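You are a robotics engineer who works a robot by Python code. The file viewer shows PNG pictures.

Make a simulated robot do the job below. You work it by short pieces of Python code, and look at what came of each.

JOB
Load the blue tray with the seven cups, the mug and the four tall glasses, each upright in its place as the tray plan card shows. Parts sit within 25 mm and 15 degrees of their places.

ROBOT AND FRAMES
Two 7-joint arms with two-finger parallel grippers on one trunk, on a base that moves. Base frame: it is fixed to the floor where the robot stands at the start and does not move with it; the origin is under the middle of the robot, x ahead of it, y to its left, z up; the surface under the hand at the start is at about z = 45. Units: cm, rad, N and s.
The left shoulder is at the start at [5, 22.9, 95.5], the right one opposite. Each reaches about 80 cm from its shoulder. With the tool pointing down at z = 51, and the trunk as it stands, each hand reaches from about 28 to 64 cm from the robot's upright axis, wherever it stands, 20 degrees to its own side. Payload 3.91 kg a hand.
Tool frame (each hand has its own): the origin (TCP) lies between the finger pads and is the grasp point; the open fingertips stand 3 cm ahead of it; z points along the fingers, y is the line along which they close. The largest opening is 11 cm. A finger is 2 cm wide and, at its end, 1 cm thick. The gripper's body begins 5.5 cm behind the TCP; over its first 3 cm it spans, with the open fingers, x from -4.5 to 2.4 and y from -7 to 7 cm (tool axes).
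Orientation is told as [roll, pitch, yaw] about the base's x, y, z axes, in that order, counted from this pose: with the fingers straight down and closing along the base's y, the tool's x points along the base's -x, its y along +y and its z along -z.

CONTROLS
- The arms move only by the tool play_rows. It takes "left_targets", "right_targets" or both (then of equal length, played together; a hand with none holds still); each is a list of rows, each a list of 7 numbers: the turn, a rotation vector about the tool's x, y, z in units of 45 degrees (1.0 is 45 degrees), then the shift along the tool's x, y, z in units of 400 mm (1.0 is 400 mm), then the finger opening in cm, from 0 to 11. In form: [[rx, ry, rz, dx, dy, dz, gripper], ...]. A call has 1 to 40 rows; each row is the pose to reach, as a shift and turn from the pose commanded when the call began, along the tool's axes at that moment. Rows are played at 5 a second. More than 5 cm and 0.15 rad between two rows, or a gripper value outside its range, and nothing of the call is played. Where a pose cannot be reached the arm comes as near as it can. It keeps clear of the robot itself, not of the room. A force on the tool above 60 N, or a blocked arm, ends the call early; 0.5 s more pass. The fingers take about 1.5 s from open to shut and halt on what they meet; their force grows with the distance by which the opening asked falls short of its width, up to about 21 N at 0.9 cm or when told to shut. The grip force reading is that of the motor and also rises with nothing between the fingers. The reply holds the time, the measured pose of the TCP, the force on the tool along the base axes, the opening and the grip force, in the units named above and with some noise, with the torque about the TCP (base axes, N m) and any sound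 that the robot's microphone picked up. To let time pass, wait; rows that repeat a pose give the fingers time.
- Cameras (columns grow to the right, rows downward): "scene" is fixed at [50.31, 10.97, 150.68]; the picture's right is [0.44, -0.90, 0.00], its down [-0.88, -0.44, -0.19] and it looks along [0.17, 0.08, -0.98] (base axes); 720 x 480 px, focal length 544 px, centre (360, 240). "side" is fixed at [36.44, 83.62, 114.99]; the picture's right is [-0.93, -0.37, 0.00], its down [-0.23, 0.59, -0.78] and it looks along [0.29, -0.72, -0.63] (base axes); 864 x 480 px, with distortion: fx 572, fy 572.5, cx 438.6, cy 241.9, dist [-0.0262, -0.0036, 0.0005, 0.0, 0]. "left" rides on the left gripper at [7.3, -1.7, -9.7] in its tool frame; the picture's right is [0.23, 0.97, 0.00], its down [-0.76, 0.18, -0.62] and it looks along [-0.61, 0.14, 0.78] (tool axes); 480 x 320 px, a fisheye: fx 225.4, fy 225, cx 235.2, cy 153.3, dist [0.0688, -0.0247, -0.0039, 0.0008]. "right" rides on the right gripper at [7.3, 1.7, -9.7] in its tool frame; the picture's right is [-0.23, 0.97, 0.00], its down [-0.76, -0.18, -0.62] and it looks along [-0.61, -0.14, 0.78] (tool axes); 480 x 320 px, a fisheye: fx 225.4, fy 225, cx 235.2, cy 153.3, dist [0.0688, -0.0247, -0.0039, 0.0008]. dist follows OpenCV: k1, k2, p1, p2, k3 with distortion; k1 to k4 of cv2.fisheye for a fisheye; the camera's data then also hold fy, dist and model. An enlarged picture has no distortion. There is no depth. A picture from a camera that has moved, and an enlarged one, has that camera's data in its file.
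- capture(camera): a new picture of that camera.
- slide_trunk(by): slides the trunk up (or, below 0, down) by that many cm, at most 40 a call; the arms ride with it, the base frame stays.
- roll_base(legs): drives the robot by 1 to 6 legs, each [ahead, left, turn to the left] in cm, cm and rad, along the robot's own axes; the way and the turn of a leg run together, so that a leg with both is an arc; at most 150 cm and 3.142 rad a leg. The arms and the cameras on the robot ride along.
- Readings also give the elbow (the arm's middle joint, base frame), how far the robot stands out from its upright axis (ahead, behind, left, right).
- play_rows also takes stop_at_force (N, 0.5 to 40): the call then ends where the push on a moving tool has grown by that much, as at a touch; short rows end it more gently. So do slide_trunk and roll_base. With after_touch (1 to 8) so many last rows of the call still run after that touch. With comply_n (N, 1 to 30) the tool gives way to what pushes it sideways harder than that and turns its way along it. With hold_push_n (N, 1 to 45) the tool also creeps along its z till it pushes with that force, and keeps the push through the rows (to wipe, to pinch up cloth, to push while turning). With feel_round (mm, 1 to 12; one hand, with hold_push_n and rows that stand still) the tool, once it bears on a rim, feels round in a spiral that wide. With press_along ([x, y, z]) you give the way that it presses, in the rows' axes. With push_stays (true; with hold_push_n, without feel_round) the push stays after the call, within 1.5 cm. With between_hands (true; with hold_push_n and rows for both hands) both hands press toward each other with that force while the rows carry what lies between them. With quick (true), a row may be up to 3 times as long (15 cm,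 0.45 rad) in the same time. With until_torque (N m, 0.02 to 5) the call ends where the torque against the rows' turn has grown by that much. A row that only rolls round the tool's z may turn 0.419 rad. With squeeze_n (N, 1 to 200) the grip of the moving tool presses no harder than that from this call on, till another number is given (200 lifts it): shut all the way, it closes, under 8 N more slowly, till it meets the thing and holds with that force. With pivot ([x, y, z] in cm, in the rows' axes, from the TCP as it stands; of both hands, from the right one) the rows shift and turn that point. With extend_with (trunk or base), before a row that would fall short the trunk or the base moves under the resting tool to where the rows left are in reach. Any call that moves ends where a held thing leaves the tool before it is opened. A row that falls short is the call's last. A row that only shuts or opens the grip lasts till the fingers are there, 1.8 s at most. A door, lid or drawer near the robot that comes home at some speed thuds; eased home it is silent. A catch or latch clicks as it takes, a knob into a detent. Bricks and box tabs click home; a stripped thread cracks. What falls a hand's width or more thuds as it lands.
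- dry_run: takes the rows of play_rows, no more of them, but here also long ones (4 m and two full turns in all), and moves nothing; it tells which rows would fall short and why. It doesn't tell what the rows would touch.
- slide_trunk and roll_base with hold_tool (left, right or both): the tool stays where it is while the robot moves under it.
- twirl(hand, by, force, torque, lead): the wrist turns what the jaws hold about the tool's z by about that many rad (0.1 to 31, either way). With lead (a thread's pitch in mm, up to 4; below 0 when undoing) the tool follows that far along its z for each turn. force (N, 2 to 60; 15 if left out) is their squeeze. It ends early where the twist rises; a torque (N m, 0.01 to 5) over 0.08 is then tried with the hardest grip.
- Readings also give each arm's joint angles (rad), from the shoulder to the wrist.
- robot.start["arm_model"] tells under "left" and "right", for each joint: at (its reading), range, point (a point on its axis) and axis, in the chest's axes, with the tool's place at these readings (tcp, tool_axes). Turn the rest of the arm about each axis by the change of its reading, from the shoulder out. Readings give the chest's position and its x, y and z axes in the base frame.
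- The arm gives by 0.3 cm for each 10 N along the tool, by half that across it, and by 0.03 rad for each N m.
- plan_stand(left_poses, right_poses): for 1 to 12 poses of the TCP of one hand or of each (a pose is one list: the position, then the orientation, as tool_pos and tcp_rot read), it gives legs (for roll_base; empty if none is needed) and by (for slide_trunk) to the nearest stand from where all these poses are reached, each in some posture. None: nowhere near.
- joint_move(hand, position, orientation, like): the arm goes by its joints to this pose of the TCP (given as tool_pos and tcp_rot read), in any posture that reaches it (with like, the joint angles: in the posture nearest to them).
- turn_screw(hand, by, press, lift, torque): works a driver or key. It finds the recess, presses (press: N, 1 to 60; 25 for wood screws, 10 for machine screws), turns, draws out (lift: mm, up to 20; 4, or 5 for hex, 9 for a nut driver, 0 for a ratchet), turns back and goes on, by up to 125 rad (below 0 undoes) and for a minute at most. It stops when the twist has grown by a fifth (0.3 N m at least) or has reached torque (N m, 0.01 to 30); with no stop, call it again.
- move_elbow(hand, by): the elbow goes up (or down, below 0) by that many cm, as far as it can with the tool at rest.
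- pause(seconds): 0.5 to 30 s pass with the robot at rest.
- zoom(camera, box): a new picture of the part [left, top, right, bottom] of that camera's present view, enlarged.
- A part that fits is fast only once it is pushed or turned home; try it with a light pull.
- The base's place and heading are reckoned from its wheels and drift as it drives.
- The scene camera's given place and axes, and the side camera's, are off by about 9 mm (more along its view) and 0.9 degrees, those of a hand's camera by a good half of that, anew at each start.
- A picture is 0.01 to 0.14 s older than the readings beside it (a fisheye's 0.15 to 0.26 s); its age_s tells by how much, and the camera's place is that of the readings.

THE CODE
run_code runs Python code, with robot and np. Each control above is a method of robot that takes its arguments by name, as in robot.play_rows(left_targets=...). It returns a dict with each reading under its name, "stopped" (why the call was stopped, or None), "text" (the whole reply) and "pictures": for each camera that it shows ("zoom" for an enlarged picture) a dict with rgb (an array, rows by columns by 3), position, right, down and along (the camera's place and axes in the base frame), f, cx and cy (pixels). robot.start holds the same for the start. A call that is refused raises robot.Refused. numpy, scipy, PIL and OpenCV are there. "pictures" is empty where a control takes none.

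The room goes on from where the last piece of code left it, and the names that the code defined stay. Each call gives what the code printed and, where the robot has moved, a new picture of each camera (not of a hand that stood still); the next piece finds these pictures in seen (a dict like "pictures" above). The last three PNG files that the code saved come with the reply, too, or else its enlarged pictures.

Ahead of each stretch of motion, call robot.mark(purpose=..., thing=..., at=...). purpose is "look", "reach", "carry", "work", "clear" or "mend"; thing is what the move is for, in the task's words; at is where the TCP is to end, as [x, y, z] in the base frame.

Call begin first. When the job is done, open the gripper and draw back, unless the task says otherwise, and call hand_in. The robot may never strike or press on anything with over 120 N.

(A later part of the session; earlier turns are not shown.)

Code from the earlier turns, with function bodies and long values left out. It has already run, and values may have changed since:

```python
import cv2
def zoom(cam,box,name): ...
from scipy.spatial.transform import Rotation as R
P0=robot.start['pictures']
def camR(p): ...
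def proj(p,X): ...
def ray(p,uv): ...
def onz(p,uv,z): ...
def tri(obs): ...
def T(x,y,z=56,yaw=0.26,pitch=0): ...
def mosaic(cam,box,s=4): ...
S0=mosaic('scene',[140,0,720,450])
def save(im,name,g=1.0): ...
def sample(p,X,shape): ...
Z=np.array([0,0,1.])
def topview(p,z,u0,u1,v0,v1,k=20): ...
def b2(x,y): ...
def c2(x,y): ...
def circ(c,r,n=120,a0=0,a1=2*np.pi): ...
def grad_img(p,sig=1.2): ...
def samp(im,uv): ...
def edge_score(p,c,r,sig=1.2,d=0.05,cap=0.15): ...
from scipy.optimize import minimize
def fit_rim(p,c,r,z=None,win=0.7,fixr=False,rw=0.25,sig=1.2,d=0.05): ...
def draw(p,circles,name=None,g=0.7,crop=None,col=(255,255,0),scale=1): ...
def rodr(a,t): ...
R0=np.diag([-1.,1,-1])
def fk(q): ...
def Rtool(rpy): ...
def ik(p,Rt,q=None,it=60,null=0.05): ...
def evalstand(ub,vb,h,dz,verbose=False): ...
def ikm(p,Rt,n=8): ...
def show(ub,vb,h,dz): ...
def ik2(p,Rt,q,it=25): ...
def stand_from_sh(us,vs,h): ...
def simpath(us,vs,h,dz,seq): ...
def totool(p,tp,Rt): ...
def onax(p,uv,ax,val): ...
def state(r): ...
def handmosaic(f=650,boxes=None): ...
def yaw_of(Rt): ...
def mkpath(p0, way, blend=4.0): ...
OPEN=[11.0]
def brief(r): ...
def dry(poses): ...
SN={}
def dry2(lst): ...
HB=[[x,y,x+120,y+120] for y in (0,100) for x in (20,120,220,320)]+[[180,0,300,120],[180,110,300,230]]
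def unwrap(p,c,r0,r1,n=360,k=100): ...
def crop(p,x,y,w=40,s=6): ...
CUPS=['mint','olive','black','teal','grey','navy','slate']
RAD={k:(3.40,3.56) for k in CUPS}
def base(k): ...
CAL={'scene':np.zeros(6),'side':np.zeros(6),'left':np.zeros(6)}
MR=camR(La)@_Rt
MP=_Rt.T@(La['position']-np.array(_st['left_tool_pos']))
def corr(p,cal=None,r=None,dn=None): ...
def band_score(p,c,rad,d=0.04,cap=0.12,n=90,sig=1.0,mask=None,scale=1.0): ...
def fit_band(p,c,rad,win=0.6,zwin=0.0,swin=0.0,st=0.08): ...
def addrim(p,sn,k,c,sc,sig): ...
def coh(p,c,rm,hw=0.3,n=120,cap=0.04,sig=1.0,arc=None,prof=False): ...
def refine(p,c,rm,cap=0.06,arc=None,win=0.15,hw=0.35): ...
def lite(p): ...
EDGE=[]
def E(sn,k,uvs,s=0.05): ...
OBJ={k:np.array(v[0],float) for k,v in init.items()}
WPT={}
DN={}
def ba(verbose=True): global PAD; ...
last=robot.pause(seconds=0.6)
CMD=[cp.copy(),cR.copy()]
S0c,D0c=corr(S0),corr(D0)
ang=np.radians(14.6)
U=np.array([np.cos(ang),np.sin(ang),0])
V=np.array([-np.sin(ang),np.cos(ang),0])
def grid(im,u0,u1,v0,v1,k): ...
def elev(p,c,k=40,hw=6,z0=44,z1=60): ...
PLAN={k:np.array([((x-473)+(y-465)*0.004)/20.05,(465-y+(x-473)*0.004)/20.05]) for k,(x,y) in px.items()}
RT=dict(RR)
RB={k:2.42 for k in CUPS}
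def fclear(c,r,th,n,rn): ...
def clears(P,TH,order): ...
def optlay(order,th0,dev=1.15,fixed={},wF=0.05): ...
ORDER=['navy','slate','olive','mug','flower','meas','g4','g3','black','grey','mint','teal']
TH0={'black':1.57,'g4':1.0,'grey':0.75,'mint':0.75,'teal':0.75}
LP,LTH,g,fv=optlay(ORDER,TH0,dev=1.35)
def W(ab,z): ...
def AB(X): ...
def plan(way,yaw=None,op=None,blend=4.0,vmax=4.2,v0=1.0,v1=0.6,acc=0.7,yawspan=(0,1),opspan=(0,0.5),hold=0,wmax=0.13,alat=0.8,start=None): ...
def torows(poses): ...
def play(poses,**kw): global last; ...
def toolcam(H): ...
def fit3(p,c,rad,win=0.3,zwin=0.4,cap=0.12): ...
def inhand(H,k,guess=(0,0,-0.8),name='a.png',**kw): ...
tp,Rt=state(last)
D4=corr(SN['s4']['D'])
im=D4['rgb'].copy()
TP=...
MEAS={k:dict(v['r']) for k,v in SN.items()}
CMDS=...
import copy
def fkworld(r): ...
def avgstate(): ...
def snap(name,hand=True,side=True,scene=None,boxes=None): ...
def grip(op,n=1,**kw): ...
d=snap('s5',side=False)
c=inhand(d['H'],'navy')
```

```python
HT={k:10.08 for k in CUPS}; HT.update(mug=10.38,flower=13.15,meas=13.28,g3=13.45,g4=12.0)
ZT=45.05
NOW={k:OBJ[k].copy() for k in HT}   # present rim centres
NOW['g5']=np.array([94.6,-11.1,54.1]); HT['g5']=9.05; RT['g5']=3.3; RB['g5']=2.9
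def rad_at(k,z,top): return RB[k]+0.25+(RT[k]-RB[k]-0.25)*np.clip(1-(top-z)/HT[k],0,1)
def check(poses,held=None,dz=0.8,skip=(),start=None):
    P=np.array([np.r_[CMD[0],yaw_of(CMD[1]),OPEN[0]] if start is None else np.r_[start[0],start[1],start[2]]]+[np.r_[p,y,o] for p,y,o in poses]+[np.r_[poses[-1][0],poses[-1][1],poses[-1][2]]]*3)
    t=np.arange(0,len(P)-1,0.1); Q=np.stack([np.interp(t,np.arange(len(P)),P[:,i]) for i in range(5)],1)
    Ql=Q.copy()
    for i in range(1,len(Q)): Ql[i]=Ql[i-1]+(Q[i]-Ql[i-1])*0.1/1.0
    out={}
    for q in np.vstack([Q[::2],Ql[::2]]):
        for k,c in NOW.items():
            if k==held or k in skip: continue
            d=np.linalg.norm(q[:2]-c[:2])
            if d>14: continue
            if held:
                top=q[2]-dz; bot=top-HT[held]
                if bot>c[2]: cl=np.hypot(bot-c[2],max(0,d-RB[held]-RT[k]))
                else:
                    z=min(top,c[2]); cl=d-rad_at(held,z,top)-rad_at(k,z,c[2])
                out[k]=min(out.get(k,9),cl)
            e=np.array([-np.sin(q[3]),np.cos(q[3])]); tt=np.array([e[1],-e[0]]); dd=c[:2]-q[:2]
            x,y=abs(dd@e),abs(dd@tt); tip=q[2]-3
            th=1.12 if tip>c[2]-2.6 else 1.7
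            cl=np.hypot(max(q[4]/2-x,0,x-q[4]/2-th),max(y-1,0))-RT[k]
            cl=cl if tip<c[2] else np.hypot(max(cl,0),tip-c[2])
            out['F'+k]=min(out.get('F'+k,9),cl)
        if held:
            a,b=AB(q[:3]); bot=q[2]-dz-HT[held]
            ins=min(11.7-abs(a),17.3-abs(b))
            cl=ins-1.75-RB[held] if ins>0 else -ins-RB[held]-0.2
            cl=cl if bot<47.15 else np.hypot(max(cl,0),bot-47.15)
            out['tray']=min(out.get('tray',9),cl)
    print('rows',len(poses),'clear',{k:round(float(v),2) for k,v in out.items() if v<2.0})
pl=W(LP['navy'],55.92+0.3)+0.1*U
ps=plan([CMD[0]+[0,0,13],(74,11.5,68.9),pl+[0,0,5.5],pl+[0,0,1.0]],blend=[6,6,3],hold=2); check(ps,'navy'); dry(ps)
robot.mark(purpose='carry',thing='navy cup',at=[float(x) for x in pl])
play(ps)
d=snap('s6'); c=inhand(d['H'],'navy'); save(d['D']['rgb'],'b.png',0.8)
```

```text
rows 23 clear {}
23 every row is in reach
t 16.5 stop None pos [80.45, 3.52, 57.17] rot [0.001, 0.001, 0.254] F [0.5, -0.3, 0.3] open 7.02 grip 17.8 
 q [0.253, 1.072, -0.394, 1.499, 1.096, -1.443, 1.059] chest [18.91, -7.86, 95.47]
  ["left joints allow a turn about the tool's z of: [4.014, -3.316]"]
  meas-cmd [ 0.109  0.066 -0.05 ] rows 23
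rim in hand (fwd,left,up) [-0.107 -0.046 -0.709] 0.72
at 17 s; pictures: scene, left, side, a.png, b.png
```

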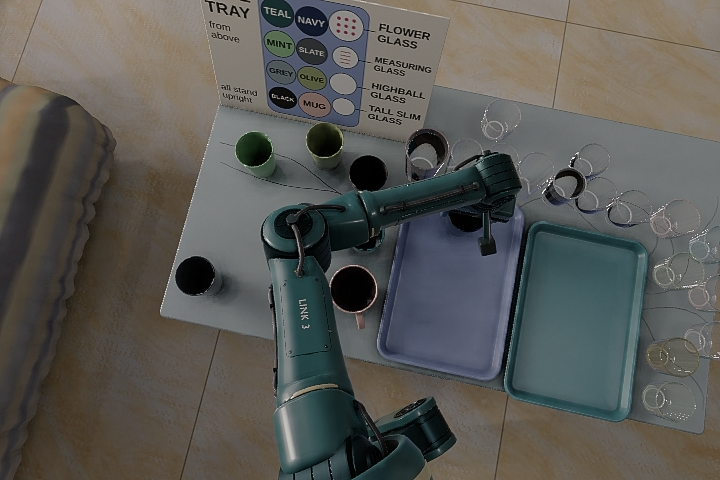

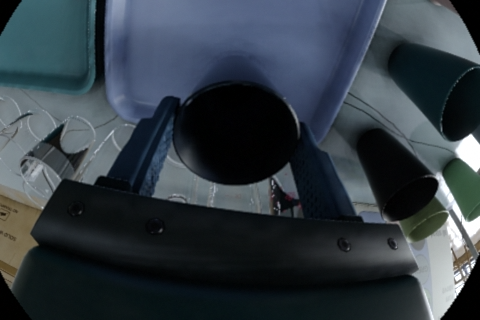

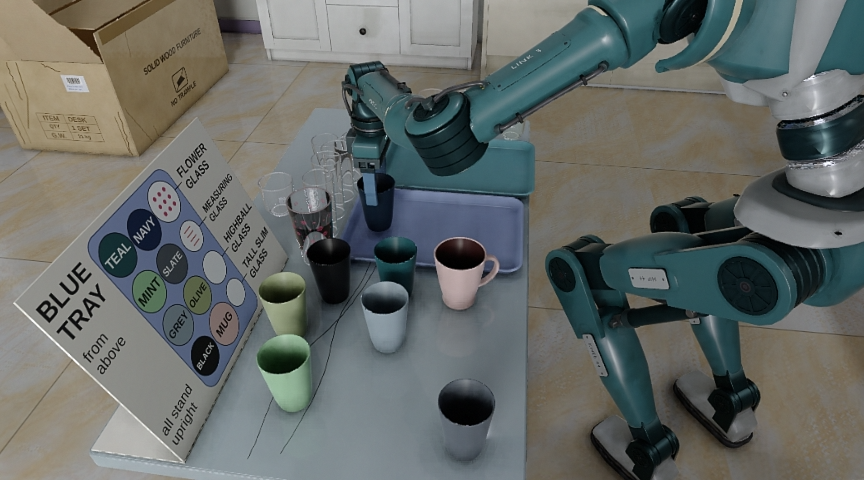

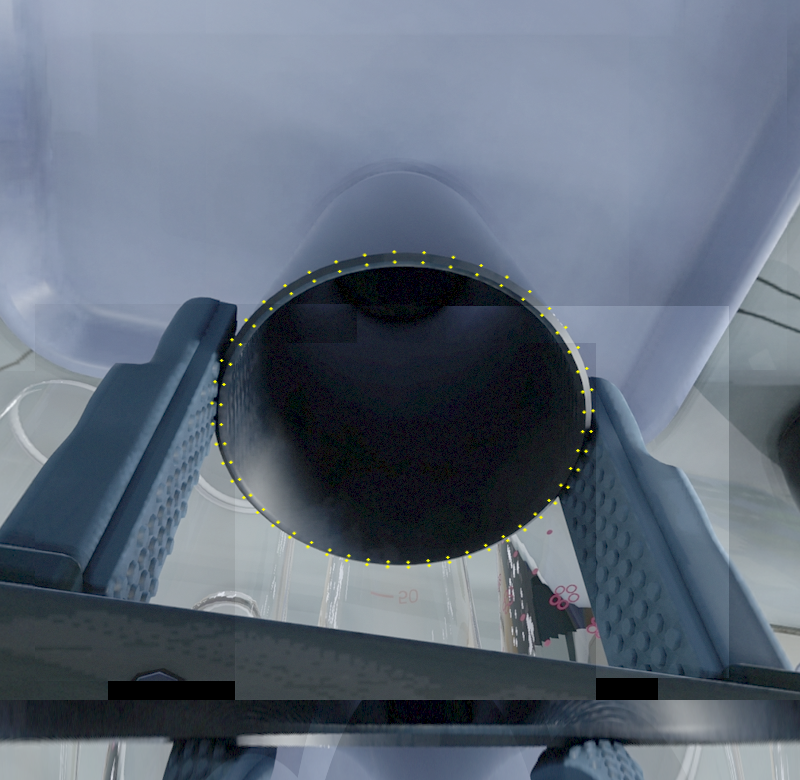

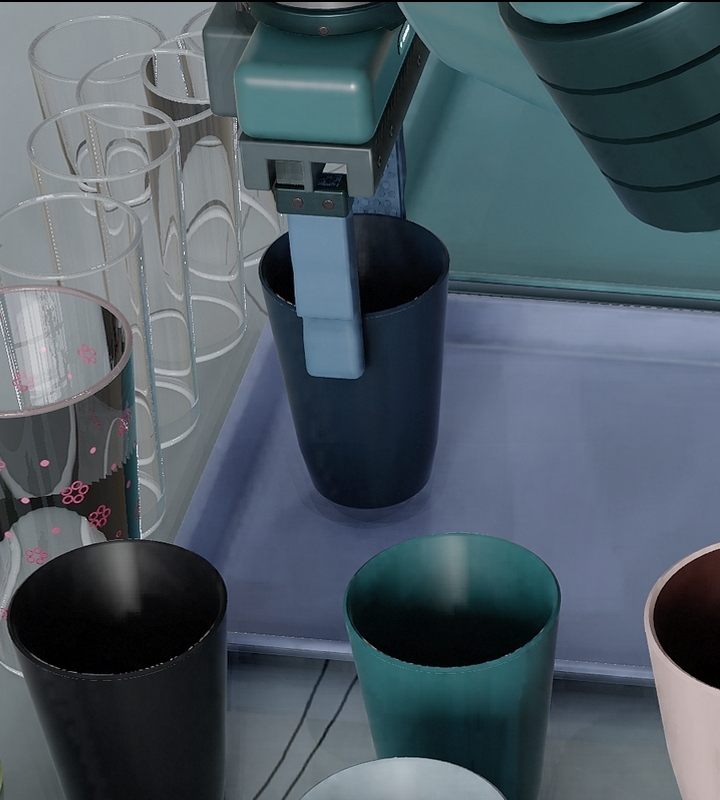

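```python
TRAYUV=proj(S0c,[W((0,0),47.2),W((0,15),47.2),W((0,-15),47.2)])
def trayframe():
    X=onz(corr(S0),TRAYUV,47.2); d=X[1]-X[2]
    return X[0]@U,X[0]@V,np.degrees(np.arctan2(d[1],d[0]))
print(trayframe()); TU,TV,_=trayframe()
D6=corr(SN['s6']['D']); tp,Rt=state(SN['s6']['r']); cw=tp+Rt@R0@c; cs=refine(D6,cw,3.48,0.08,win=0.3); print(cw,cs,AB(cw),AB(cs),LP['navy'])
pl=W(LP['navy'],55.9)+0.1*U-0.06*U; print(pl,CMD[0])
n=11; p0=CMD[0].copy()
ps=[(np.r_[p0[:2]+(pl-p0)[:2]*min(1,(i+1)/3),p0[2]+(pl-p0)[2]*(i+1)/n],ang,6.2) for i in range(n)]
r=play(ps,stop_at_force=3)
```

```text
(np.float64(67.64864210811052), np.float64(-17.33424946003764), np.float64(14.4220450486391))
[80.303  3.416 56.486] [80.316  3.558 56.486] [-0.398 10.922] [-0.532 10.971] [-0.371 10.738]
[80.17   3.353 55.9  ] [80.341  3.454 57.22 ]
t 19.3 stop stopped in row 11 (left hand): the force on the tool changed by as much as was asked; the commanded pose now lies on the row's line, as far along as the tool got pos [80.17, 3.55, 56.21] rot [0.001, -0.001, 0.254] F [0.3, -0.8, 1.0] open 7.02 grip 17.7 
 q [0.246, 1.058, -0.401, 1.491, 1.08, -1.426, 1.061] chest [18.9, -7.86, 95.47]
  ["left joints allow a turn about the tool's z of: [4.014, -3.316]", "stopped in row 11 (left hand): the force on the tool changed by as much as was asked; the commanded pose now lies on the row's line, as far along as the tool got"]
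  meas-cmd [0.    0.197 0.31 ] rows 11
at 19 s; pictures: scene, left, side
```

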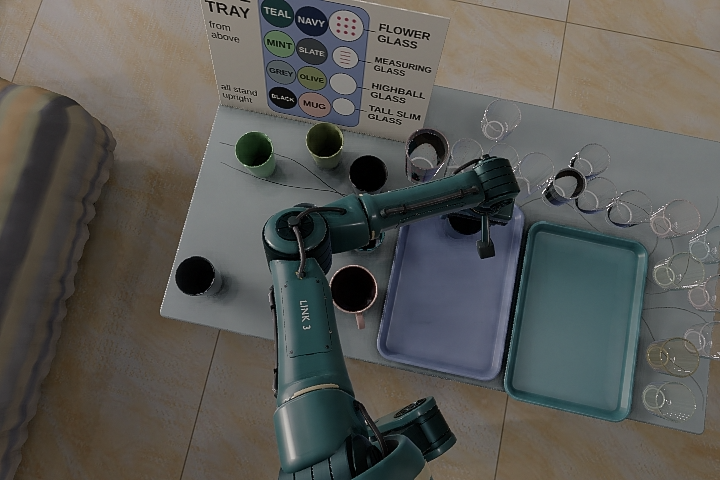

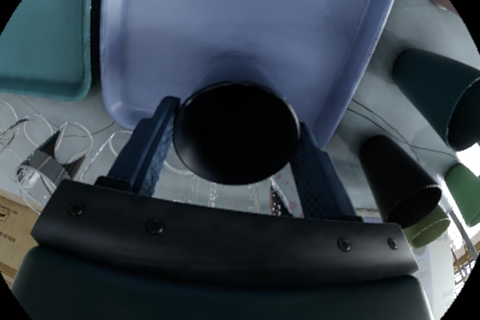

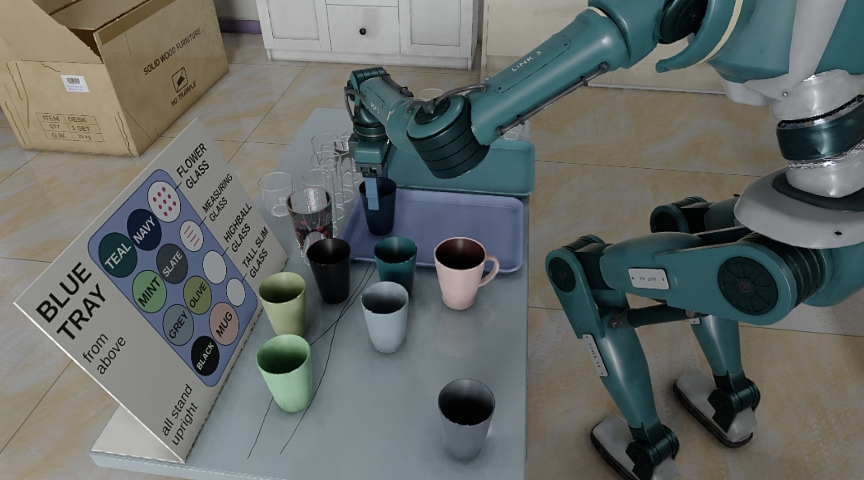

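```python
CMD[:]=[np.array([80.17,3.353,56.21]),Rtool([0,0,ang])]
robot.mark(purpose='clear',thing='navy cup',at=[80.17,3.35,61.0])
grip(8.0)
NOW['navy']=np.array([80.1,3.45,55.44])
g=OBJ['slate']+[0,0,0.8]
ps=plan([CMD[0]+[0,0,6],(66,27,62),g+[0,0,4.4]],op=9.4,opspan=(0.15,0.6),blend=[3,15],hold=2); check(ps); dry(ps)
robot.mark(purpose='reach',thing='slate cup',at=[float(x) for x in g])
play(ps)
TRAYBOX=[385,150,545,385]
d=snap('s7',side=[300,150,540,330],scene=TRAYBOX); c=inhand(d['H'],'slate',guess=(0,0,-5.2))
tp,Rt=state(d['r']); print(tp+Rt@R0@c,OBJ['slate'])
def measure(d,ks,name='b.png'):
    ims=[]
    for k in ks:
        rm=np.mean(RAD[k])-(0.12 if k=='meas' else 0); cap=0.04 if k in('meas','g3','g4') else 0.08; row=[]; out=[]
        for key in('S','D'):
            if key in d:
                p=corr(d[key]); grad_img(d[key],1.0); p['_g1.0']=d[key]['_g1.0']
                c=refine(p,NOW[k],rm,cap,win=0.35); row.append(unwrap(p,c,rm-0.4,rm+0.4,n=540)); out.append(c)
                d.setdefault('m',{})[key+k]=c
        print(k,[(np.round(c,2),np.round(AB(c),2)) for c in out],'want',LP[k]); ims.append(np.hstack(row))
    save(np.vstack(ims),name,0.6)
measure(d,['navy'])
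```

```text
t 19.8 stop None pos [80.16, 3.56, 56.21] rot [0.001, -0.001, 0.254] F [-0.1, 1.1, 0.3] open 8.0 grip 0.0 
 q [0.246, 1.058, -0.403, 1.491, 1.08, -1.426, 1.061] chest [18.9, -7.86, 95.47]
  ["left joints allow a turn about the tool's z of: [4.014, -3.316]"]
  meas-cmd [-0.01   0.207  0.   ] rows 1
rows 22 clear {'Fnavy': 0.32}
22 every row is in reach
t 24.4 stop None pos [48.48, 42.21, 60.4] rot [-0.001, -0.003, 0.252] F [0.1, 0.6, 0.2] open 9.35 grip 0.0 
 q [0.922, 2.342, -2.313, 1.813, 2.18, -0.365, -0.22] chest [18.81, -8.0, 95.62]
  ["left joints allow a turn about the tool's z of: [2.967, -3.665]"]
  meas-cmd [-0.115  0.103  0.065] rows 22
rim in hand (fwd,left,up) [ 0.053  0.01  -5.04 ] 0.79
[48.594 42.18  55.327] [48.595 42.107 55.135]
navy [(array([80.06,  3.54, 55.44]), array([-0.57, 10.72])), (array([80.13,  3.33, 55.44]), array([-0.36, 10.73]))] want [-0.371 10.738]
at 24 s; pictures: scene, left, side, a.png, b.png
```

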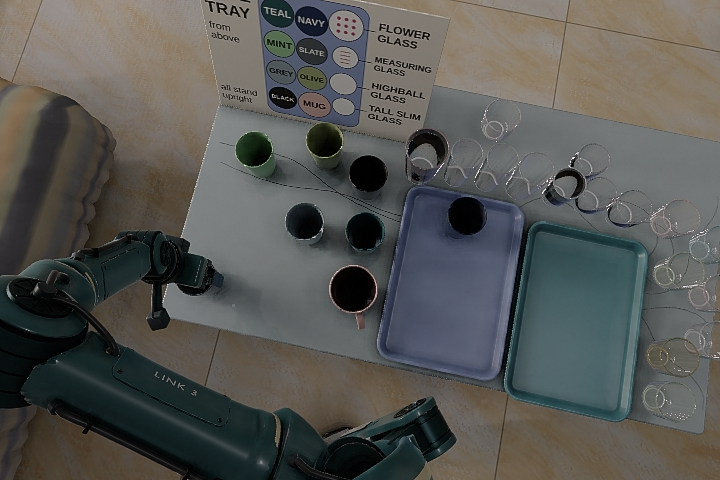

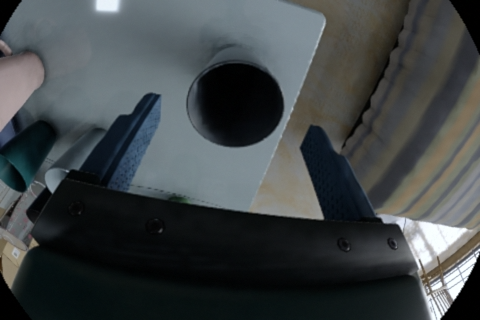

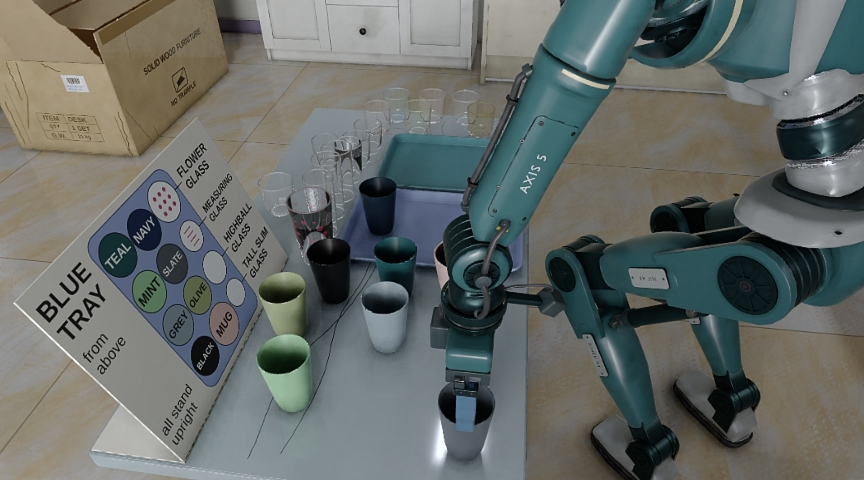

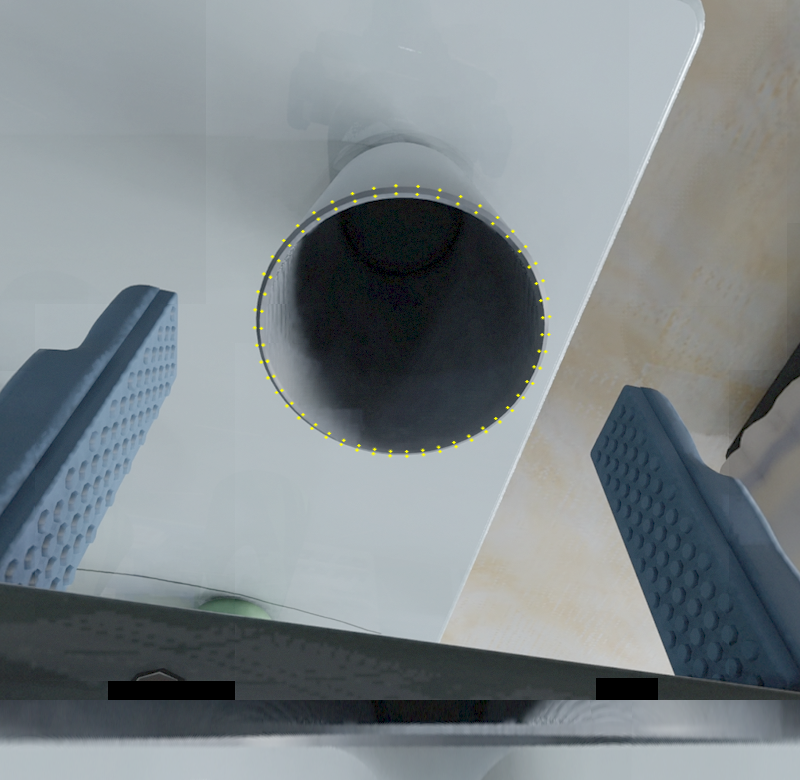

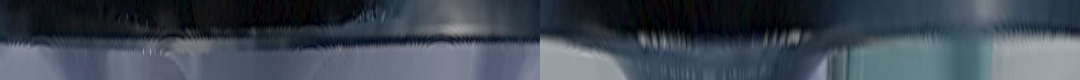

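```python
NOW['navy']=SN['s7']['m']['Snavy'].copy(); FIX={'navy':AB(NOW['navy'])}
def descend_grip(g,op):
    ps=plan([g],v0=0.8,v1=0.5,hold=1); ps+=[(ps[-1][0],ps[-1][1],op)]; return play(ps)
descend_grip(OBJ['slate']+[0,0,0.8],6.15)
d=snap('s8',side=False,boxes=HB[-2:]+[HB[1],HB[2],HB[5],HB[6]]); c=inhand(d['H'],'slate')
def optlay(order,th0,dev=1.15,fixed={},wF=0.05,la=10.0,lb=15.4):
    ks=order; n=len(ks)
    def un(x): return {k:(fixed[k] if k in fixed else x[2*i:2*i+2]) for i,k in enumerate(ks)},{k:x[2*n+i] for i,k in enumerate(ks)}
    def cl(P,TH): return {a:b for a,b in clears(P,TH,order).items() if a.lstrip('F').split('-')[0] not in fixed}
    def f(x):
        P,TH=un(x); g=cl(P,TH)
        v=np.array([b-(wF if a[0]=='F' else 0) for a,b in g.items()])
        return 0.12*np.log(np.exp(-v/0.12).sum())+0.003*sum(((P[k]-PLAN[k])**2).sum() for k in ks)
    def con(x):
        P,TH=un(x)
        return np.array([[dev**2-((P[k]-PLAN[k])**2).sum(),la-abs(P[k][0])-RB[k],lb-abs(P[k][1])-RB[k]] if k not in fixed else [1,1,1] for k in ks]).ravel()
    x0=np.r_[np.concatenate([PLAN[k] for k in ks]),[th0.get(k,0.0) for k in ks]]
    o=minimize(f,x0,constraints=dict(type='ineq',fun=con),method='SLSQP',options=dict(maxiter=200,ftol=1e-8))
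    P,TH=un(o.x); return P,TH,cl(P,TH),o.fun
def relay(dev=1.35):
    global LP,LTH
    LP,LTH,g,fv=optlay(ORDER,TH0,dev=dev,fixed=FIX)
    for k in LP: print(k,np.round(LP[k],2),'dev',round(float(np.linalg.norm(LP[k]-PLAN[k])),2),round(np.degrees(LTH[k])),'fixed' if k in FIX else '')
    print({k:round(float(v),2) for k,v in g.items() if v<0.8})
relay()
```

```text
t 26.3 stop None pos [48.45, 42.23, 56.05] rot [-0.001, -0.003, 0.252] F [-0.6, -0.2, 0.7] open 7.06 grip 18.5 
 q [1.049, 2.241, -2.456, 1.724, 2.171, -0.3, -0.204] chest [18.81, -8.0, 95.62]
  ["left joints allow a turn about the tool's z of: [2.967, -3.665]"]
  meas-cmd [-0.145  0.123  0.115] rows 6
rim in hand (fwd,left,up) [-0.086 -0.047 -0.776] 0.69
navy [-0.57 10.72] dev 0.99 0 fixed
slate [0.47 3.21] dev 1.1 0 
olive [-0.08 -4.35] dev 0.66 0 
mug [  0.51 -12.6 ] dev 0.58 0 
flower [ 7.15 12.55] dev 0.34 0 
meas [7.35 5.03] dev 0.88 0 
g4 [ 7.08 -2.72] dev 0.84 58 
g3 [ 7.4  -9.47] dev 1.21 0 
black [ -7.58 -10.85] dev 1.01 90 
grey [-7.58 -3.02] dev 0.73 41 
mint [-7.58  4.75] dev 0.48 40 
teal [-7.58 12.98] dev 0.7 42 
{'slate-navy': 0.44, 'olive-slate': 0.44, 'mug-olive': 0.43, 'flower-navy': 0.61, 'meas-slate': 0.67, 'meas-flower': 0.6, 'g4-olive': 0.56, 'Fg4-olive': 0.67, 'Fg4-meas': 0.63, 'g3-mug': 0.42, 'g3-g4': 0.56, 'black-mug': 0.44, 'grey-olive': 0.47, 'grey-black': 0.69, 'Fmint-navy': 0.66, 'mint-grey': 0.63, 'teal-navy': 0.22}
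at 26 s; pictures: scene, left, side, a.png
```

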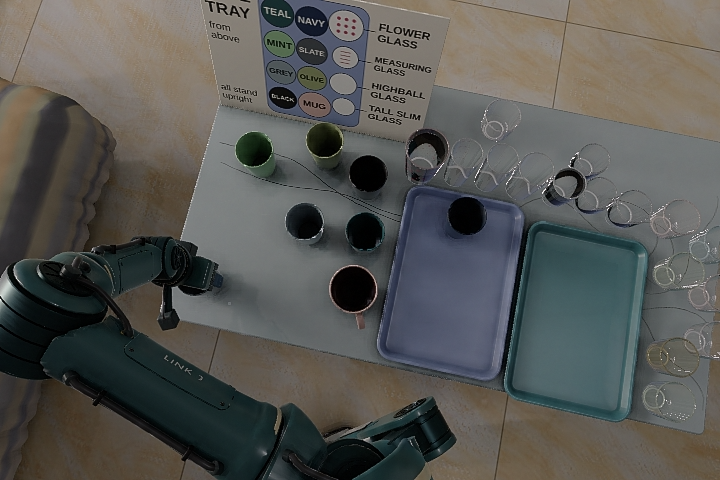

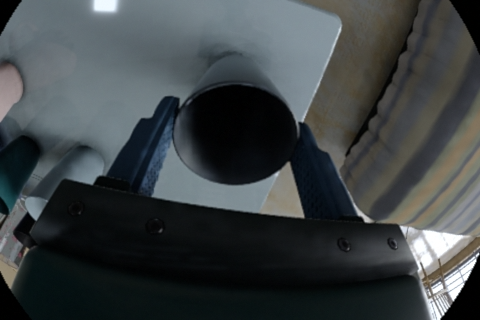

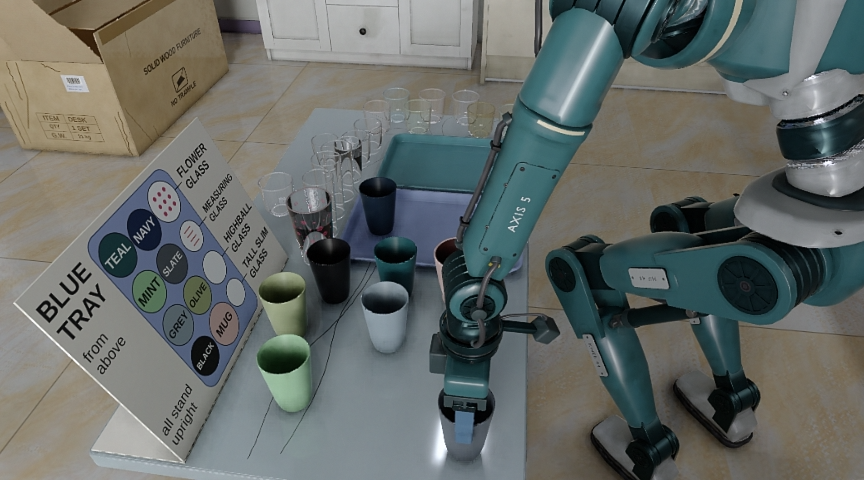

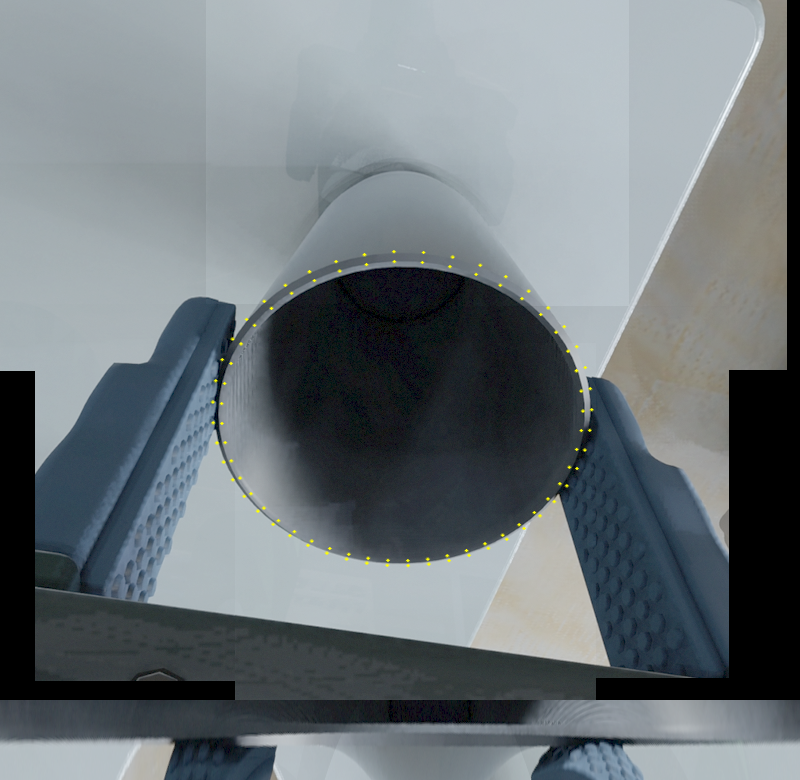

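```python
HELD=dict(c=c.copy())
def tcp_for(k,yaw,c):
    ztop=ZT+0.3+HT[k]
    return W(LP[k],ztop)-R.from_euler('z',yaw).apply(c)
HB6=HB[-2:]+[HB[1],HB[2],HB[5],HB[6]]
pl=tcp_for('slate',ang,c); print(pl)
ps=plan([CMD[0]+[0,0,13],(68.5,10.5,69),pl+[0,0,8]-0.3*U,pl+[0,0,1.5]],blend=[9,5,4],hold=2); check(ps,'slate'); dry(ps)
robot.mark(purpose='carry',thing='slate cup',at=[float(x) for x in pl])
play(ps)
def hover_look(name,k,guess=None):
    d=snap(name); c=inhand(d['H'],k,guess=HELD['c'],win=0.18,zwin=0.2)
    tp,Rt=state(last); cw=tp+Rt@R0@c; D=corr(d['D']); rm=np.mean(RAD[k])
    cs=refine(D,cw,rm,0.08,win=0.3)
    print('rim by reading',cw,AB(cw),'by side cam',AB(cs),'want',LP[k])
    Hc=corr(d['H'],r=last); im=draw(Hc,[(v,RT[j]) for j,v in NOW.items() if j!=k and np.linalg.norm(v-tp)<16],None,0.6,crop=[100,150,1600,1000])
    save(im,'b.png'); draw(D,[(cs,rm)],'c.png',0.7)
    return d,c,cw,cs
d,c,cw,cs=hover_look('s9','slate')
```

```text
[73.133  0.702 56.206]
rows 25 clear {'navy': 0.48}
25 every row is in reach
t 31.4 stop None pos [73.24, 0.74, 57.54] rot [0.001, -0.003, 0.252] F [0.5, 0.0, 0.2] open 7.06 grip 18.4 
 q [-1.075, 2.344, 0.019, 1.805, 1.894, -0.386, 1.435] chest [18.81, -7.99, 95.66]
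  ["left joints allow a turn about the tool's z of: [4.538, -2.094]"]
  meas-cmd [ 0.107  0.038 -0.166] rows 25
rim in hand (fwd,left,up) [-0.08  -0.041 -0.752] 0.73
rim by reading [73.174  0.681 56.788] [0.451 3.335] by side cam [0.468 3.253] want [0.469 3.214]
at 31 s; pictures: scene, left, side, a.png, b.png, c.png
```

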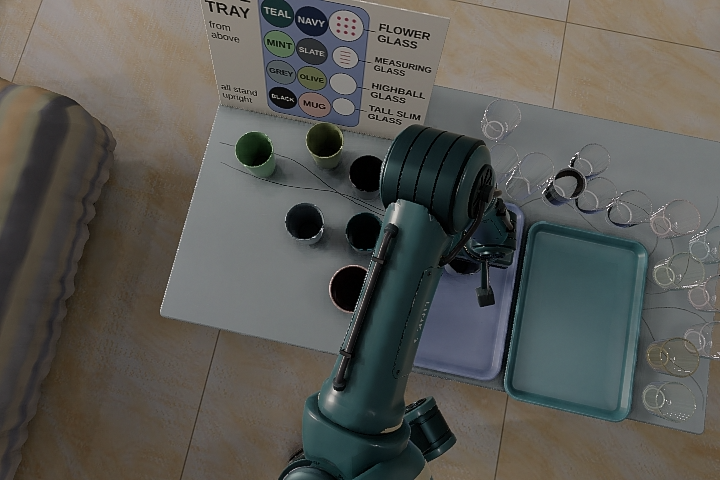

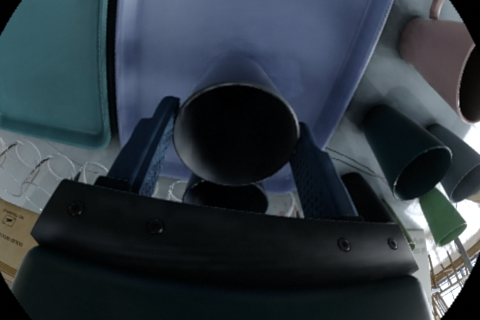

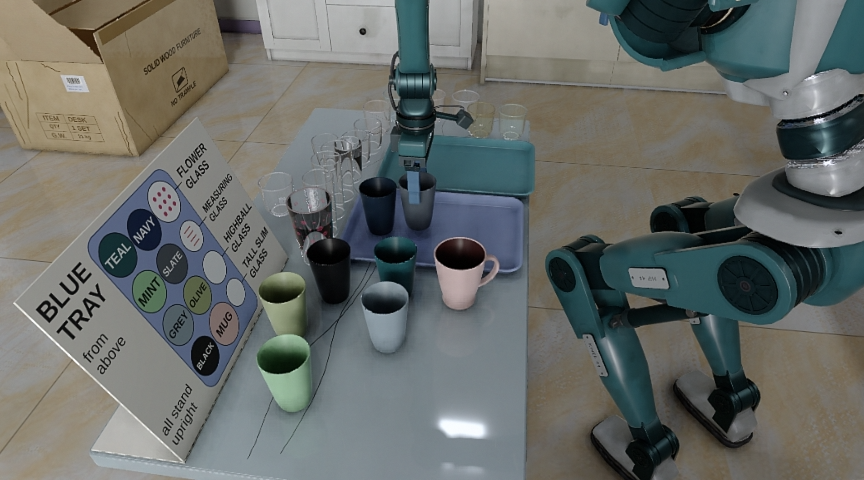

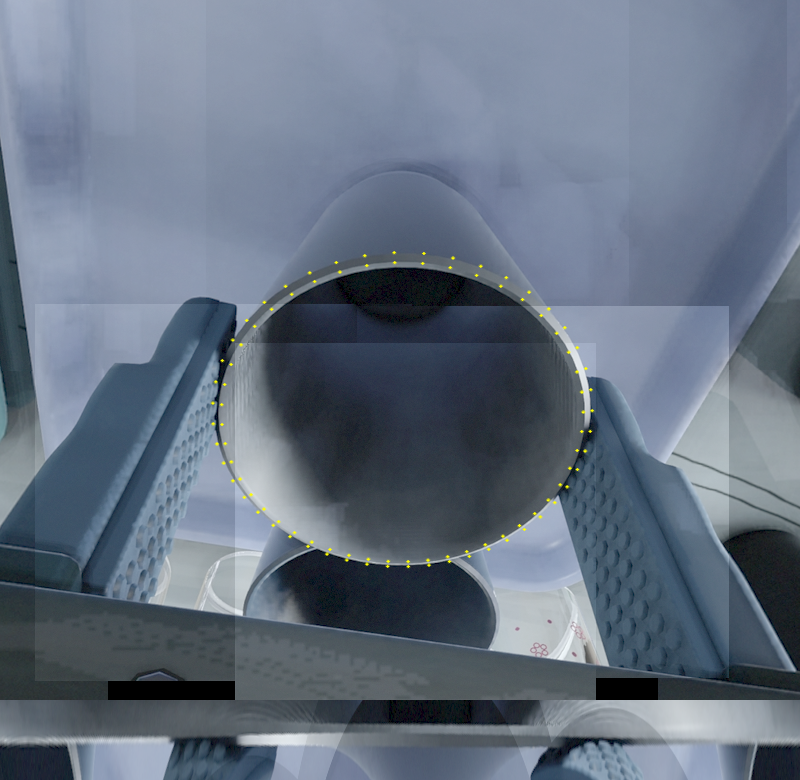

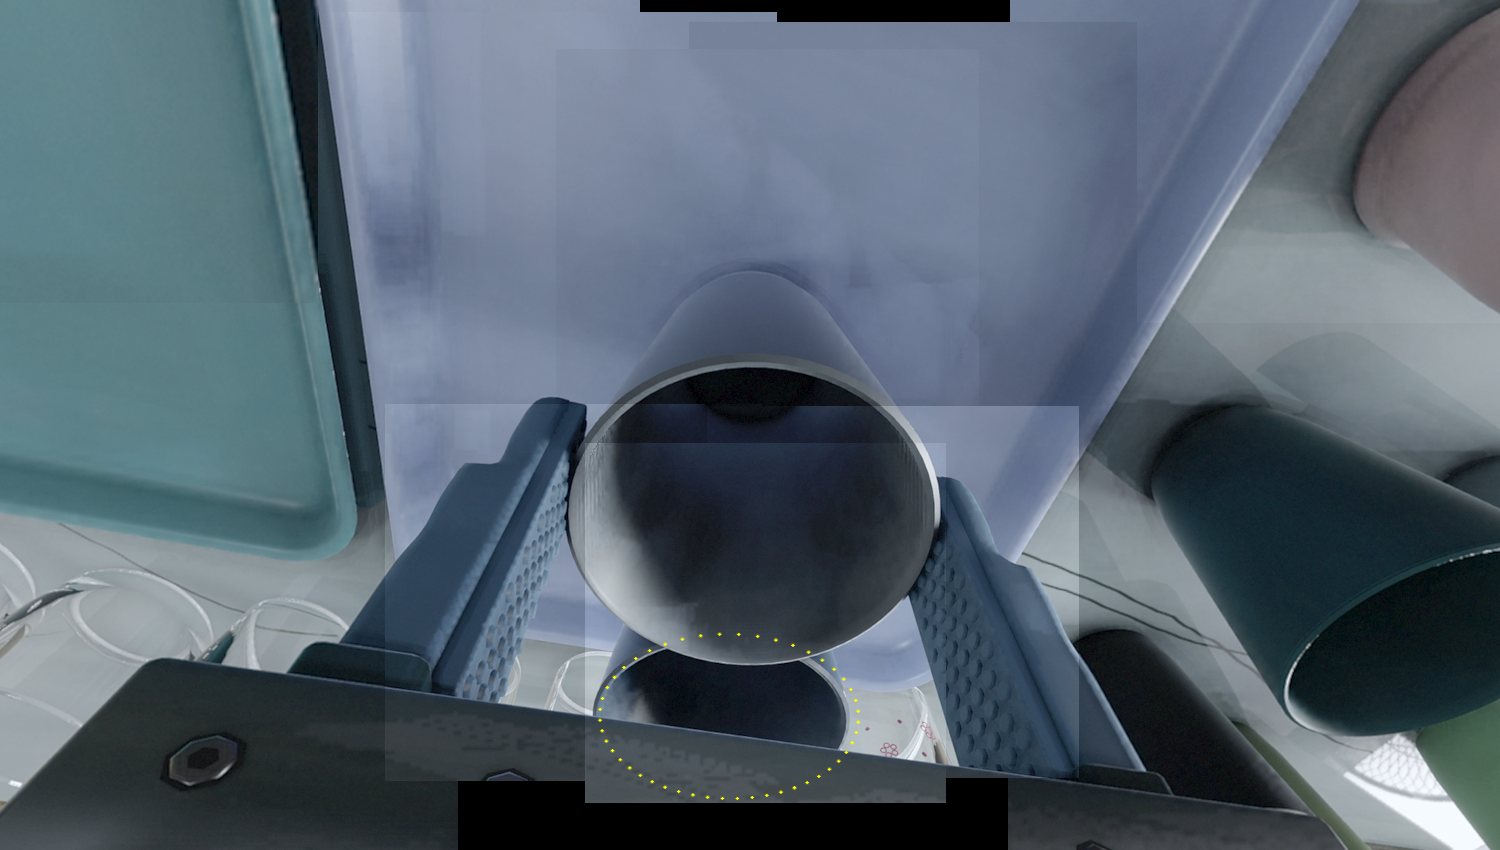

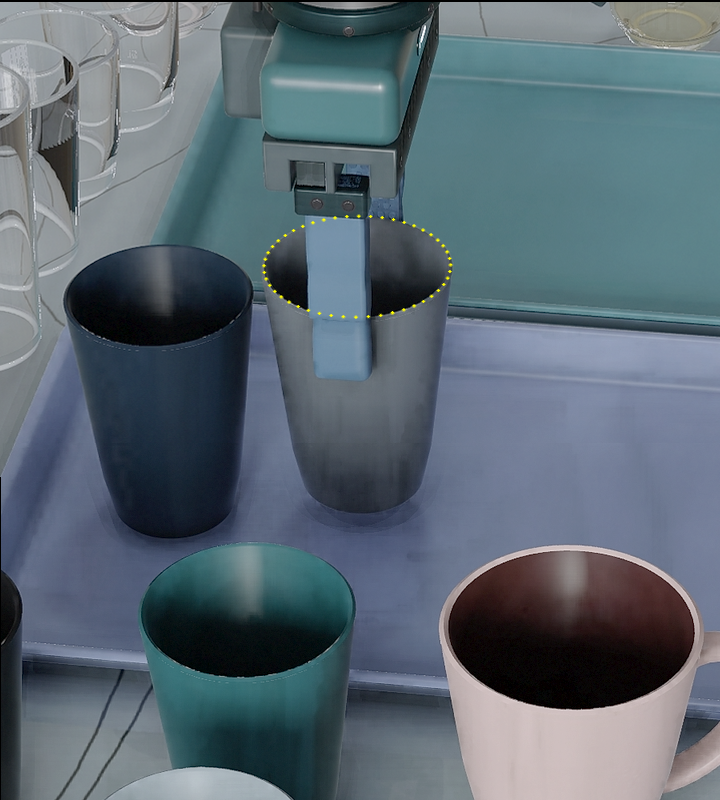

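```python
def setdown(k,c,ab_now,extra=0.04,gain=1.0,stop=None):
    tp,Rt=state(last); e=(LP[k]-np.array(ab_now))*gain
    dz=(ZT+0.3+HT[k]-c[2]-extra)-tp[2]
    tgt=CMD[0]+e[1]*U-e[0]*V+dz*Z
    p0=CMD[0].copy(); y=yaw_of(CMD[1]); fr=[0.3,0.55,0.75,0.9,1,1]; fl=[0.5,0.9,1,1,1,1]
    ps=[(np.r_[p0[:2]+(tgt-p0)[:2]*b,p0[2]+dz*a],y,OPEN[0]) for a,b in zip(fr,fl)]
    r=play(ps); tp,Rt=state(last); print('rim by reading',AB(tp+Rt@R0@c),(tp+Rt@R0@c)[2])
    return r
setdown('slate',c,(0.42,3.28))
```

```text
t 32.7 stop None pos [73.09, 0.71, 56.26] rot [0.001, -0.003, 0.254] F [0.1, 0.4, 1.6] open 7.06 grip 18.8 
 q [-1.121, 2.334, 0.049, 1.785, 1.854, -0.384, 1.468] chest [18.92, -8.06, 95.29]
  ["left joints allow a turn about the tool's z of: [4.538, -2.094]"]
  meas-cmd [ 0.008  0.072 -0.048] rows 6
rim by reading [0.443 3.182] 55.50762231052048
at 33 s; pictures: scene, left, side
```

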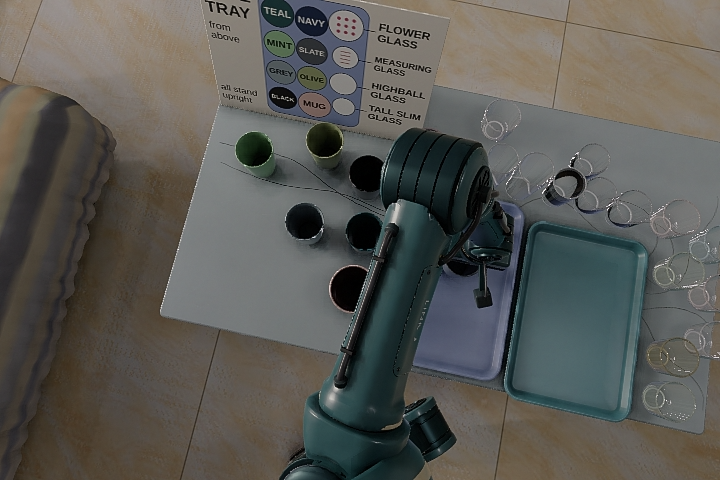

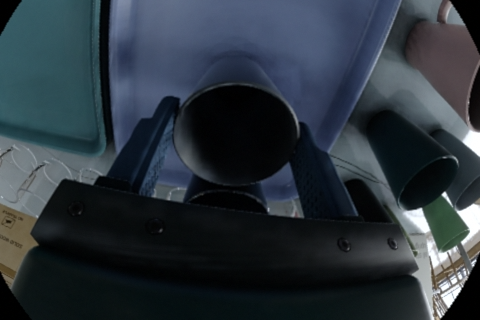

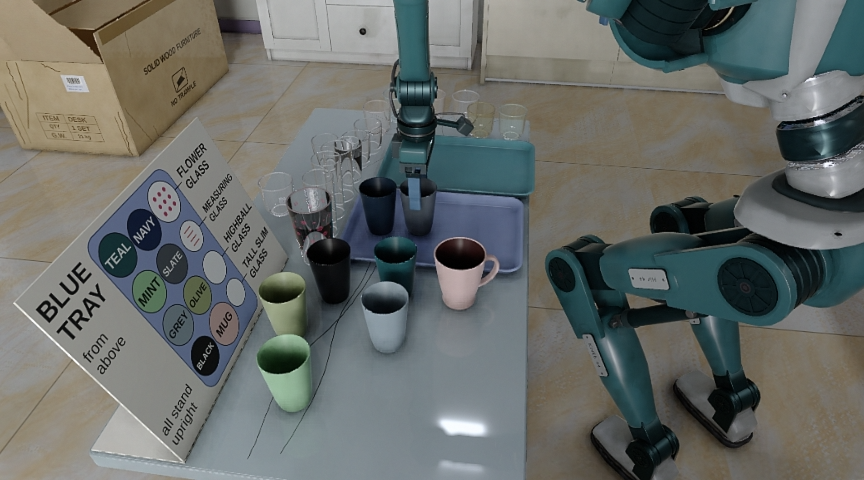

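```python
NAME={'g4':'highball glass','g3':'tall slim glass','meas':'measuring glass','flower':'flower glass','mug':'mug'}
def nm(k): return NAME.get(k,k+' cup')
def release(k,c,op):
    tp,Rt=state(last); NOW[k]=tp+Rt@R0@c; NOW[k][2]=ZT+0.32+HT[k]
    robot.mark(purpose='clear',thing=nm(k),at=[float(x) for x in CMD[0]+[0,0,4]])
    grip(op)
def hover_pick(name,k,dz,scene=TRAYBOX,side=[300,150,540,330],**kw):
    d=snap(name,side=side,scene=scene); tp,Rt=state(d['r']); guess=R0@Rt.T@(NOW[k]-tp)
    c=inhand(d['H'],k,guess=guess,**kw)
    # same ray, at the known rim height
    o=toolcam(d['H'])['position']; c2=o+(c-o)*(guess[2]-o[2])/(c[2]-o[2])
    print('expected',guess,'at known height',c2,'world',tp+Rt@R0@c2,'map',NOW[k]); return d,c2
release('slate',c,8.0)
g=NOW['olive']+[0,0,0.8]
ps=plan([CMD[0]+[0,0,6],(77,18,62.3),g+[0,0,4.4]],op=9.4,opspan=(0.2,0.7),blend=[3,10],hold=2); check(ps); dry(ps)
robot.mark(purpose='reach',thing='olive cup',at=[float(x) for x in g])
play(ps)
d,c2=hover_pick('s10','olive',0.8); measure(d,['navy','slate'])
```

```text
t 33.3 stop None pos [73.09, 0.7, 56.26] rot [0.001, -0.003, 0.254] F [0.1, -0.6, 0.1] open 8.05 grip 0.1 
 q [-1.121, 2.335, 0.049, 1.787, 1.852, -0.384, 1.468] chest [18.93, -8.06, 95.28]
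  ["left joints allow a turn about the tool's z of: [4.538, -2.094]"]
  meas-cmd [ 0.008  0.062 -0.048] rows 1
rows 18 clear {'Fslate': 0.4}
18 every row is in reach
t 37.0 stop None pos [81.36, 33.23, 60.39] rot [0.003, 0.004, 0.252] F [-0.7, 0.8, 0.0] open 9.44 grip 0.0 
 q [-0.12, 1.705, -0.812, 1.101, 2.25, -0.866, 0.155] chest [18.89, -8.1, 95.49]
  ["left joints allow a turn about the tool's z of: [3.142, -3.142]"]
  meas-cmd [-0.097  0.005  0.057] rows 18
rim in hand (fwd,left,up) [ 0.134 -0.219 -5.165] 0.72
expected [ 0.057 -0.023 -5.228] at known height [ 0.166 -0.213 -5.228] world [81.61  33.068 55.132] map [81.457 33.225 55.133]
navy [(array([80.07,  3.53, 55.44]), array([-0.57, 10.73])), (array([80.13,  3.33, 55.44]), array([-0.36, 10.73]))] want [-0.575 10.72 ]
slate [(array([72.99,  0.87, 55.45]), array([0.23, 3.2 ])), (array([73.  ,  0.64, 55.45]), array([0.45, 3.15]))] want [0.469 3.214]
at 37 s; pictures: scene, left, side, a.png, b.png
```

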